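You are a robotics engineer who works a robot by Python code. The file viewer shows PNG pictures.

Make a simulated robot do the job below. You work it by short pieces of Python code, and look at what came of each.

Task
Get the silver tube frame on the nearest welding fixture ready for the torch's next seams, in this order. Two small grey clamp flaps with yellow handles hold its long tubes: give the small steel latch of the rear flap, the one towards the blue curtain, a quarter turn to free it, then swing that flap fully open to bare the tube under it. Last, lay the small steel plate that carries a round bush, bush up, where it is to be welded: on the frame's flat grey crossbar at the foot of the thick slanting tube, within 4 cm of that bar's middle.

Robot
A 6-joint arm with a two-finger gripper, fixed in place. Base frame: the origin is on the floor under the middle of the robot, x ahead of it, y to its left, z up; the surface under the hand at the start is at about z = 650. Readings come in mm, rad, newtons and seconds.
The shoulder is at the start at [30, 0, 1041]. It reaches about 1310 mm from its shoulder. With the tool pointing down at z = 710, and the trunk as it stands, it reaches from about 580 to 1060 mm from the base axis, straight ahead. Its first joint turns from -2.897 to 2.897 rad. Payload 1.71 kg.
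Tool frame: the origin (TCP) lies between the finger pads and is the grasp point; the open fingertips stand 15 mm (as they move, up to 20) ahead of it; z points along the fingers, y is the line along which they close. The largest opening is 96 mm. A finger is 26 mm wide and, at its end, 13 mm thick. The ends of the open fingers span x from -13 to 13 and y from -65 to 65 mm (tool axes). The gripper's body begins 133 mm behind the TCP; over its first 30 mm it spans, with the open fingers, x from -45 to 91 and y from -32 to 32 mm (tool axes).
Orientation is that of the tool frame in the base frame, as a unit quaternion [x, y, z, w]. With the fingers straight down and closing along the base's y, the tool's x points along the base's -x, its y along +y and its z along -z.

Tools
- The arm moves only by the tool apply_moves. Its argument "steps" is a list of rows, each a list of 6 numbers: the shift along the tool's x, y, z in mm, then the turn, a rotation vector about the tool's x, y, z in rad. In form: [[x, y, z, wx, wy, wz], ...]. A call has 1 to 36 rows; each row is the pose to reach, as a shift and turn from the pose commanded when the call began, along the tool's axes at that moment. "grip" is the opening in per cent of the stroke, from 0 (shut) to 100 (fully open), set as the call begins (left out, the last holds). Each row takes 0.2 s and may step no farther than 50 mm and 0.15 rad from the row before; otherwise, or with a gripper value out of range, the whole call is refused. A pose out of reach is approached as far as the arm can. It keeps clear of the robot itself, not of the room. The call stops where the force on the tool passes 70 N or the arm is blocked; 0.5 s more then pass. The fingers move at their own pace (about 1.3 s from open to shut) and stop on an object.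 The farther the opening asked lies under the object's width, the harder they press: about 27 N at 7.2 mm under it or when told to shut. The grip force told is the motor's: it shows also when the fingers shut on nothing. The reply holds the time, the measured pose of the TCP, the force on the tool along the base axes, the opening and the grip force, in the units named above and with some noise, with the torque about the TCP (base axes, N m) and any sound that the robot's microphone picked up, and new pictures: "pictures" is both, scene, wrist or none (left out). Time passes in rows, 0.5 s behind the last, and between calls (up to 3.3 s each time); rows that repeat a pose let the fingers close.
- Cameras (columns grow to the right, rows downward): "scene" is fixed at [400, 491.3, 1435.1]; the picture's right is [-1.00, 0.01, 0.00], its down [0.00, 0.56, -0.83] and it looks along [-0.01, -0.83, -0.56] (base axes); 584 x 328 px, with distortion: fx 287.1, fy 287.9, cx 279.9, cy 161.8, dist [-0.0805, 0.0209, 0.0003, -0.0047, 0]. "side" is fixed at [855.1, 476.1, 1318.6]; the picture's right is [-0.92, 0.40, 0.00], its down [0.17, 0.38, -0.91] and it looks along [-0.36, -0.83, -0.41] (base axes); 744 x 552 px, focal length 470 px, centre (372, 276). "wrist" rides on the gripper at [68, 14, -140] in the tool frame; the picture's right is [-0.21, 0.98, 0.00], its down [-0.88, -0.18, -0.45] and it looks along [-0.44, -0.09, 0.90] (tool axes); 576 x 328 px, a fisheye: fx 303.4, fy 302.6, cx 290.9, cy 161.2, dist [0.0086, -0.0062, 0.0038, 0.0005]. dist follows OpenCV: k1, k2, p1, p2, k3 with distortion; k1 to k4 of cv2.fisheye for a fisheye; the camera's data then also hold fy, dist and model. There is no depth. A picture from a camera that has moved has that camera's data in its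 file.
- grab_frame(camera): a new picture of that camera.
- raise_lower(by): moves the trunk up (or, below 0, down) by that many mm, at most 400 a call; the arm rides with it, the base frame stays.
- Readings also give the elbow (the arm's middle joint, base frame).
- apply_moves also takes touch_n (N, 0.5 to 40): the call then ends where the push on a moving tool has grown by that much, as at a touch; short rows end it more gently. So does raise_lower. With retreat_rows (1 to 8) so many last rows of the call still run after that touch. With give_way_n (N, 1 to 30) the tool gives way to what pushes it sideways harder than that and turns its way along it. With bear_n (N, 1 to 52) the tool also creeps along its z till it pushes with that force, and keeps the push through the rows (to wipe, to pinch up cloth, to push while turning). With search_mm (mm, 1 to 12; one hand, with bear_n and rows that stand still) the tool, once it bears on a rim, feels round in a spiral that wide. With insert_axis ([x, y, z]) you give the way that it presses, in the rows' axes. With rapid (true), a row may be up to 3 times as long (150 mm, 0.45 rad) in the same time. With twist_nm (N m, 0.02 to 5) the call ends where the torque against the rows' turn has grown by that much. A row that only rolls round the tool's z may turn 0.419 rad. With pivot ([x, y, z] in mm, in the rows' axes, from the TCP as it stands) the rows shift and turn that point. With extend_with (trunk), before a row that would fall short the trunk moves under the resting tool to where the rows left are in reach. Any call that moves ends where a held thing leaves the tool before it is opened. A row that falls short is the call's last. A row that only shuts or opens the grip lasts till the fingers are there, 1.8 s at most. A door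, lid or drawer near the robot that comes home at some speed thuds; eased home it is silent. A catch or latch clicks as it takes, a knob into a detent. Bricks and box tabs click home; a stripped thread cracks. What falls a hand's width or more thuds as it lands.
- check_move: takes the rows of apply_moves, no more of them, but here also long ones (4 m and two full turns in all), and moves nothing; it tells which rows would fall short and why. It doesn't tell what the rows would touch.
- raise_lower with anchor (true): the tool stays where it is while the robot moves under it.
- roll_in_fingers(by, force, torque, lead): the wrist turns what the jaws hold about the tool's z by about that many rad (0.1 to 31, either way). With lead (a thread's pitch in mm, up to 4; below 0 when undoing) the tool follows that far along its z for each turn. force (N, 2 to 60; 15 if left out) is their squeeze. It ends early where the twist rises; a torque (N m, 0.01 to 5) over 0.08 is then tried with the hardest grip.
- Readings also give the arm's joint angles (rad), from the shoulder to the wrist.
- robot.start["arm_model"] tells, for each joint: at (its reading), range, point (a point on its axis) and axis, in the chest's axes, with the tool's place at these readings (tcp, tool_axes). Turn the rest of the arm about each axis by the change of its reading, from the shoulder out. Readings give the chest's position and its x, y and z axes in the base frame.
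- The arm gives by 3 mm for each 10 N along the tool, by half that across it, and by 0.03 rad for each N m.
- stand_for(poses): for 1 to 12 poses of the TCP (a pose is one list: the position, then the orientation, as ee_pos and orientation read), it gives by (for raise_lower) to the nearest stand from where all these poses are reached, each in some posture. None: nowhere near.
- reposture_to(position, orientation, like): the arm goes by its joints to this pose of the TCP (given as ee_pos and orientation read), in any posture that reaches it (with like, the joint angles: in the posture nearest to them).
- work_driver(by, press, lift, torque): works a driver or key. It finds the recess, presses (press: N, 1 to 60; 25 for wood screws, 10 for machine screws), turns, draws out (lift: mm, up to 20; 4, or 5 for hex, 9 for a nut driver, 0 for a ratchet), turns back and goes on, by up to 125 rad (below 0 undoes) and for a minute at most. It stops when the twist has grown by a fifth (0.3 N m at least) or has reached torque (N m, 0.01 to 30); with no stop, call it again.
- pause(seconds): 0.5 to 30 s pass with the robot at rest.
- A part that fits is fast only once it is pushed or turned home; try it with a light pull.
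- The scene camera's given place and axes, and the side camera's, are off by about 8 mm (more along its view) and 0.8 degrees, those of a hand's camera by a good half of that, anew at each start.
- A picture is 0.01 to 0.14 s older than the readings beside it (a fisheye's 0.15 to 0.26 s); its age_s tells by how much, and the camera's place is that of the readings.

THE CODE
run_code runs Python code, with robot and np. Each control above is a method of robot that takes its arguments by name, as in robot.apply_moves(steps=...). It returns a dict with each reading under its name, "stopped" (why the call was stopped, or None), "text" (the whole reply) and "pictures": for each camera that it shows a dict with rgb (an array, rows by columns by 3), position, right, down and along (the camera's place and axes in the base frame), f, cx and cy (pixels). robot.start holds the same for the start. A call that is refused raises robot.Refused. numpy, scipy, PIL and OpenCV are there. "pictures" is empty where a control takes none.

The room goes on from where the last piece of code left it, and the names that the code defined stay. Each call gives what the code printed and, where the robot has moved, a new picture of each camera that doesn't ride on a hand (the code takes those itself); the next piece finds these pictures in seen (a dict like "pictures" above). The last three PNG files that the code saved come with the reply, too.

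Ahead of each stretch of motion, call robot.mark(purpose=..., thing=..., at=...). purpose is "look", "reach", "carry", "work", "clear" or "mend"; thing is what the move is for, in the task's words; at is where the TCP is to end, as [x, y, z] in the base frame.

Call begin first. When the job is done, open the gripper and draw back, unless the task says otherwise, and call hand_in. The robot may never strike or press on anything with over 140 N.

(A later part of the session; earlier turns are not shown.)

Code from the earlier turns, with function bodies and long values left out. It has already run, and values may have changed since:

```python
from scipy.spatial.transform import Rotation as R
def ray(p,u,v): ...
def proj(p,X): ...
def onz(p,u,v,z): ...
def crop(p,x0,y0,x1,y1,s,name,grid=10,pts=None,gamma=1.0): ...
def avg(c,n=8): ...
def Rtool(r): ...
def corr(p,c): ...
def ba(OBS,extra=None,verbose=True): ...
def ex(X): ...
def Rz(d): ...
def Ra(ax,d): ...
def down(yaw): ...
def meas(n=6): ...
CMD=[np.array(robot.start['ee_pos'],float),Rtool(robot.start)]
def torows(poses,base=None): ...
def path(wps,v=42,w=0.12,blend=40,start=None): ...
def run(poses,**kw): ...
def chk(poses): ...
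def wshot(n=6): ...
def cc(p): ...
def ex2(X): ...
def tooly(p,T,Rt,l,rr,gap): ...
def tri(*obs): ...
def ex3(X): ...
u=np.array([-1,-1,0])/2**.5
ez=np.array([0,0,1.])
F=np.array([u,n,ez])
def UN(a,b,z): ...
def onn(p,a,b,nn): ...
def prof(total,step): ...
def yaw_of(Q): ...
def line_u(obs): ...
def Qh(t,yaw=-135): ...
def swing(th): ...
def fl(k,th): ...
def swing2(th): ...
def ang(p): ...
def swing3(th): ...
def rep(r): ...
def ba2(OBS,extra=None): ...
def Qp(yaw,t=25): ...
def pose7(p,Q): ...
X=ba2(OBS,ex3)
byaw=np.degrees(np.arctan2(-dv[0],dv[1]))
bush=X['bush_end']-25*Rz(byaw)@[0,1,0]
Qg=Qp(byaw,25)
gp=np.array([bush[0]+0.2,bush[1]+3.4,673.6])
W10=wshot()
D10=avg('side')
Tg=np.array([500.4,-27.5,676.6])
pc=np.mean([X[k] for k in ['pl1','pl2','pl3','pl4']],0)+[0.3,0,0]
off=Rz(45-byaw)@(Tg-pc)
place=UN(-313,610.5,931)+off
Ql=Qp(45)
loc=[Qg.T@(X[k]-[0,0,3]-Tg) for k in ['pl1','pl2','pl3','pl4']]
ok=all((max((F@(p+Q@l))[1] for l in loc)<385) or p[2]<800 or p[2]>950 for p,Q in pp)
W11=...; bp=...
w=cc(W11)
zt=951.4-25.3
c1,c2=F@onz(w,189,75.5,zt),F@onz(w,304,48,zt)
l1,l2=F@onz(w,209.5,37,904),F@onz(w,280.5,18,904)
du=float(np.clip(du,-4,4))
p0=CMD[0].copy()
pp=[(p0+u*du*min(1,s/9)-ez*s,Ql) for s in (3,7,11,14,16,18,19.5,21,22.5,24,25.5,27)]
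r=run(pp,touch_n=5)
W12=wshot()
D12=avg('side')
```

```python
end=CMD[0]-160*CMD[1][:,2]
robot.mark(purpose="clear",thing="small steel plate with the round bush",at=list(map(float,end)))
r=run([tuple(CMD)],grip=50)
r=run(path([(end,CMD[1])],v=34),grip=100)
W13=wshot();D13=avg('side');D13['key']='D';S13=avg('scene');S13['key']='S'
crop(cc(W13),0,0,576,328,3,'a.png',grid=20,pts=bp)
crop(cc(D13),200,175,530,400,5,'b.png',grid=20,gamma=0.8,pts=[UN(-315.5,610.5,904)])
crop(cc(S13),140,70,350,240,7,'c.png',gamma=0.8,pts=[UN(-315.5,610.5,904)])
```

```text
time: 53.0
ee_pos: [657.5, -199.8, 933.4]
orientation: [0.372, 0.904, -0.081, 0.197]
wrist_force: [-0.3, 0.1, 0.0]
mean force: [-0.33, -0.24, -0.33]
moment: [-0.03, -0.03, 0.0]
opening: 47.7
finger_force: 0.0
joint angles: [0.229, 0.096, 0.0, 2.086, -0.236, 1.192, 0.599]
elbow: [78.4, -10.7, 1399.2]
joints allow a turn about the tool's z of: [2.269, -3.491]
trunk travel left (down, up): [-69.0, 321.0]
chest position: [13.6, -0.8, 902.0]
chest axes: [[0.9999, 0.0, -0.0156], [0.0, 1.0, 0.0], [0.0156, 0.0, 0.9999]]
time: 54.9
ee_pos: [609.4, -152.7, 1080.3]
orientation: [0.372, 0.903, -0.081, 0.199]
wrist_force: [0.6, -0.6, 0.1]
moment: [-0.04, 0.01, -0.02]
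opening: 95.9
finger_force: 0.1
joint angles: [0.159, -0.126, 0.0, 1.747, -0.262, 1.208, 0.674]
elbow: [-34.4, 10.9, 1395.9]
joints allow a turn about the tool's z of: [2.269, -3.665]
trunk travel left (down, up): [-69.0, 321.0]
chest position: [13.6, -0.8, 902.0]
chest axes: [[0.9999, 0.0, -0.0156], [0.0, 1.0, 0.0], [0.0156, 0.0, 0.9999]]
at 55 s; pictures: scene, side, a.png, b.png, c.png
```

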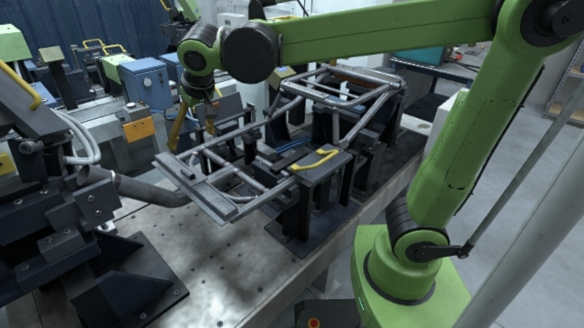

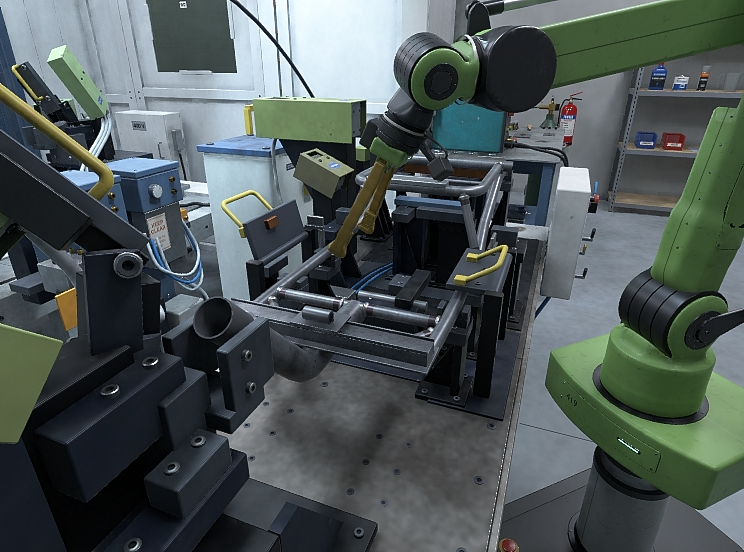

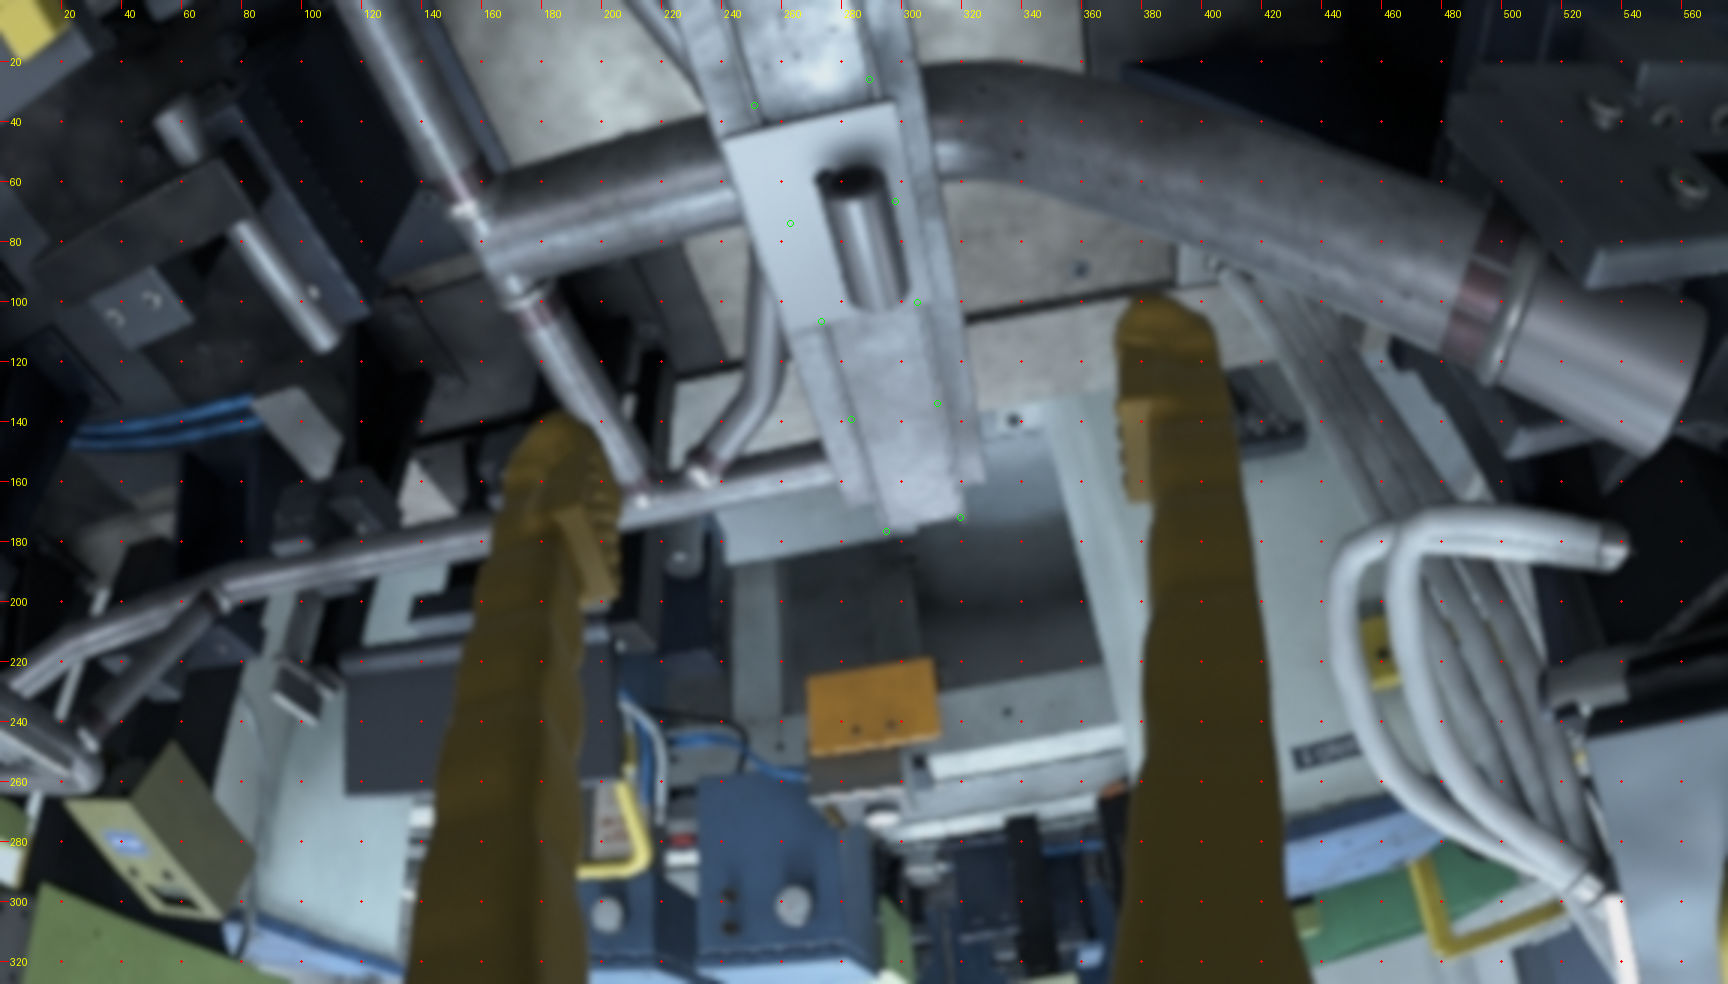

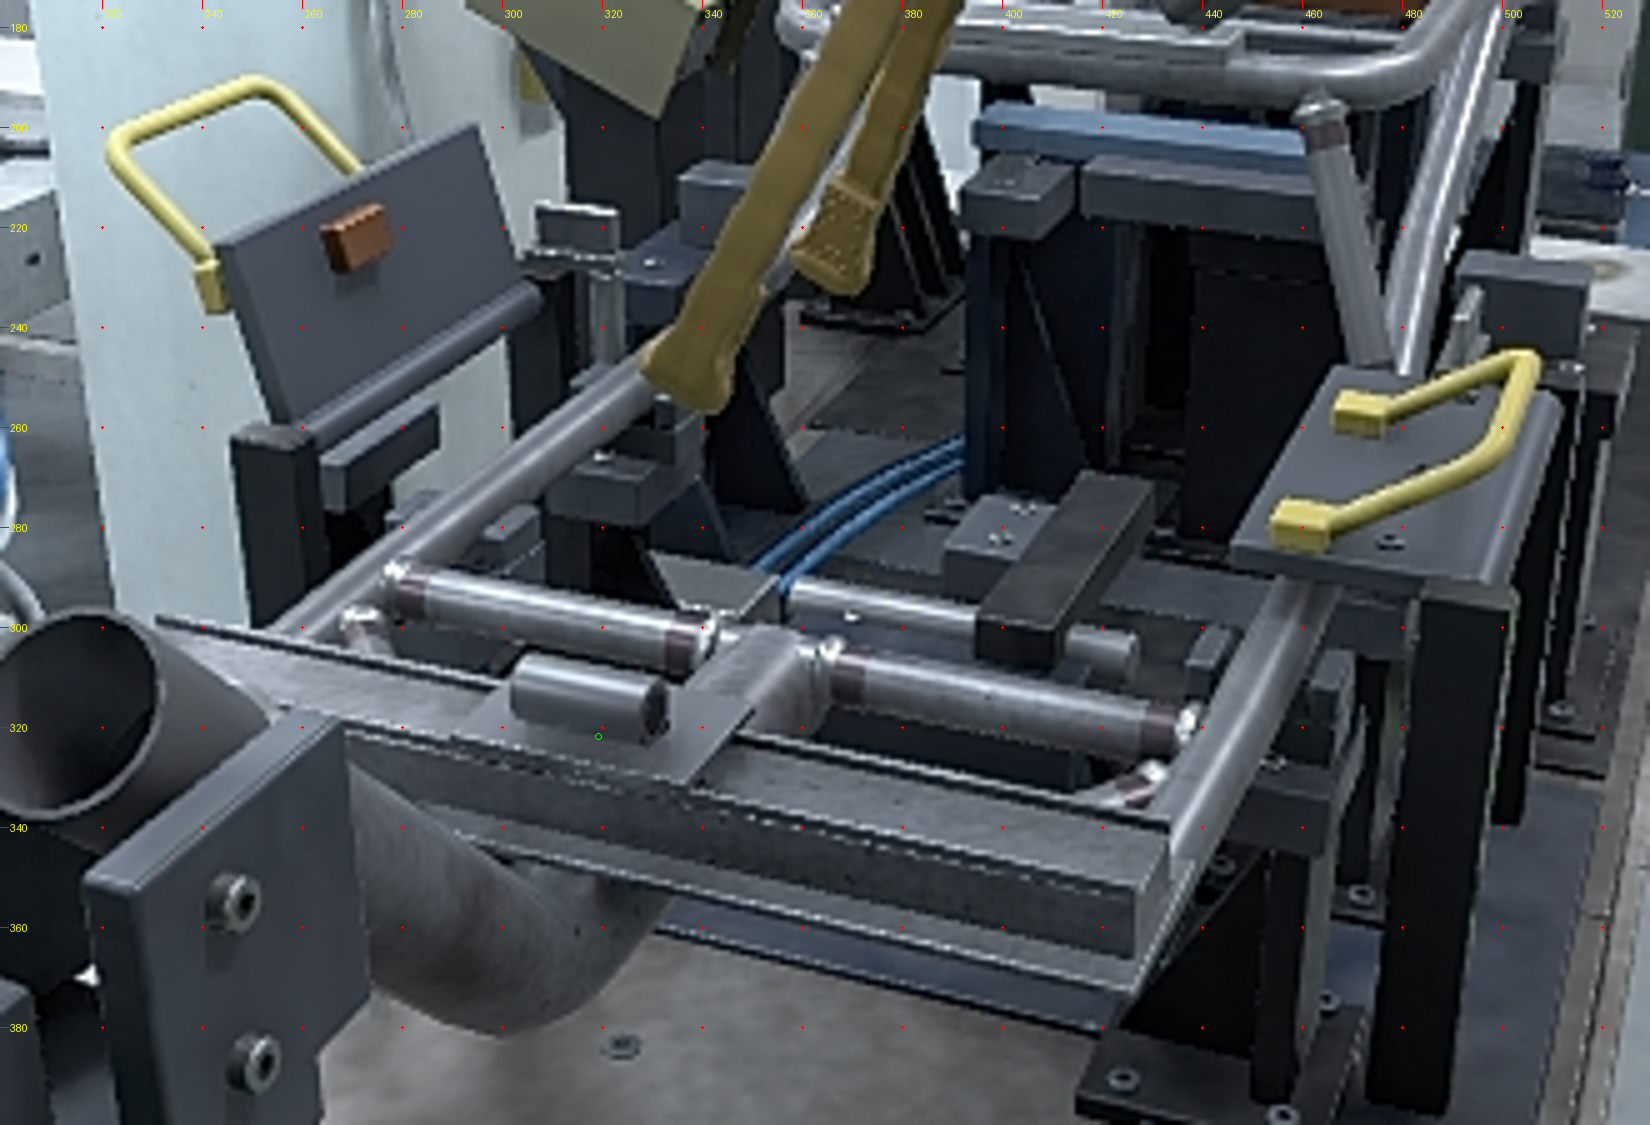

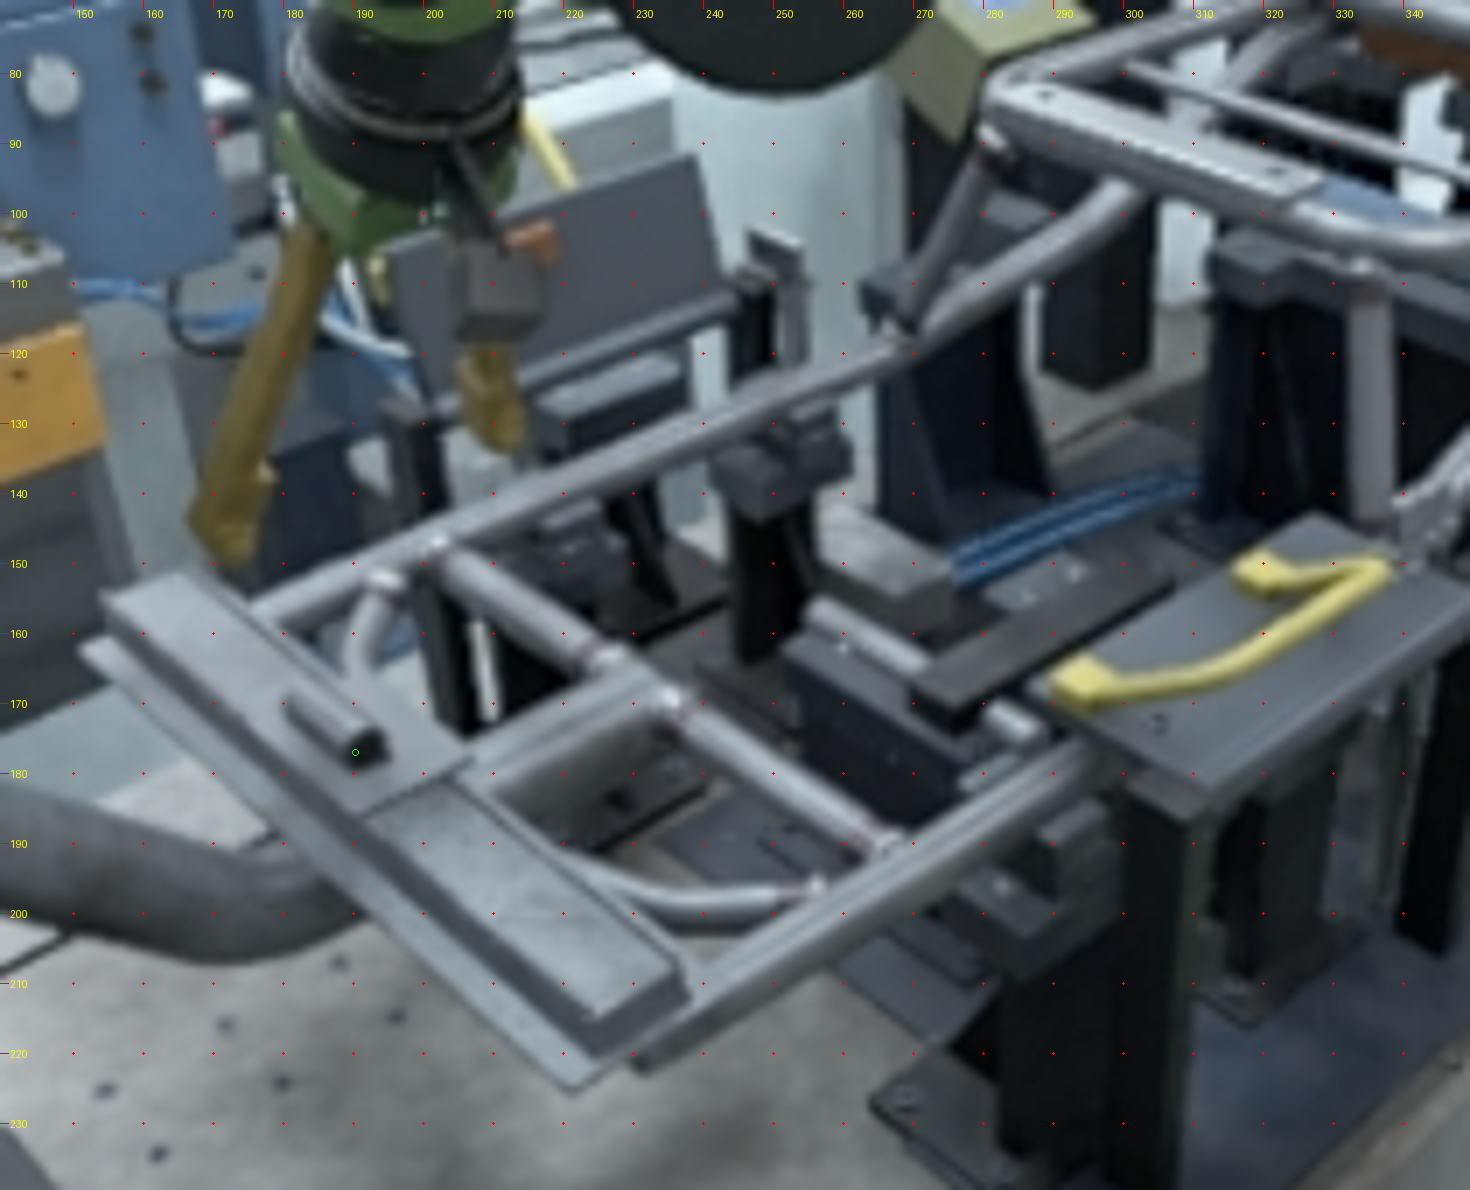

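Request:
hand_in()

```text
Handed in.
```

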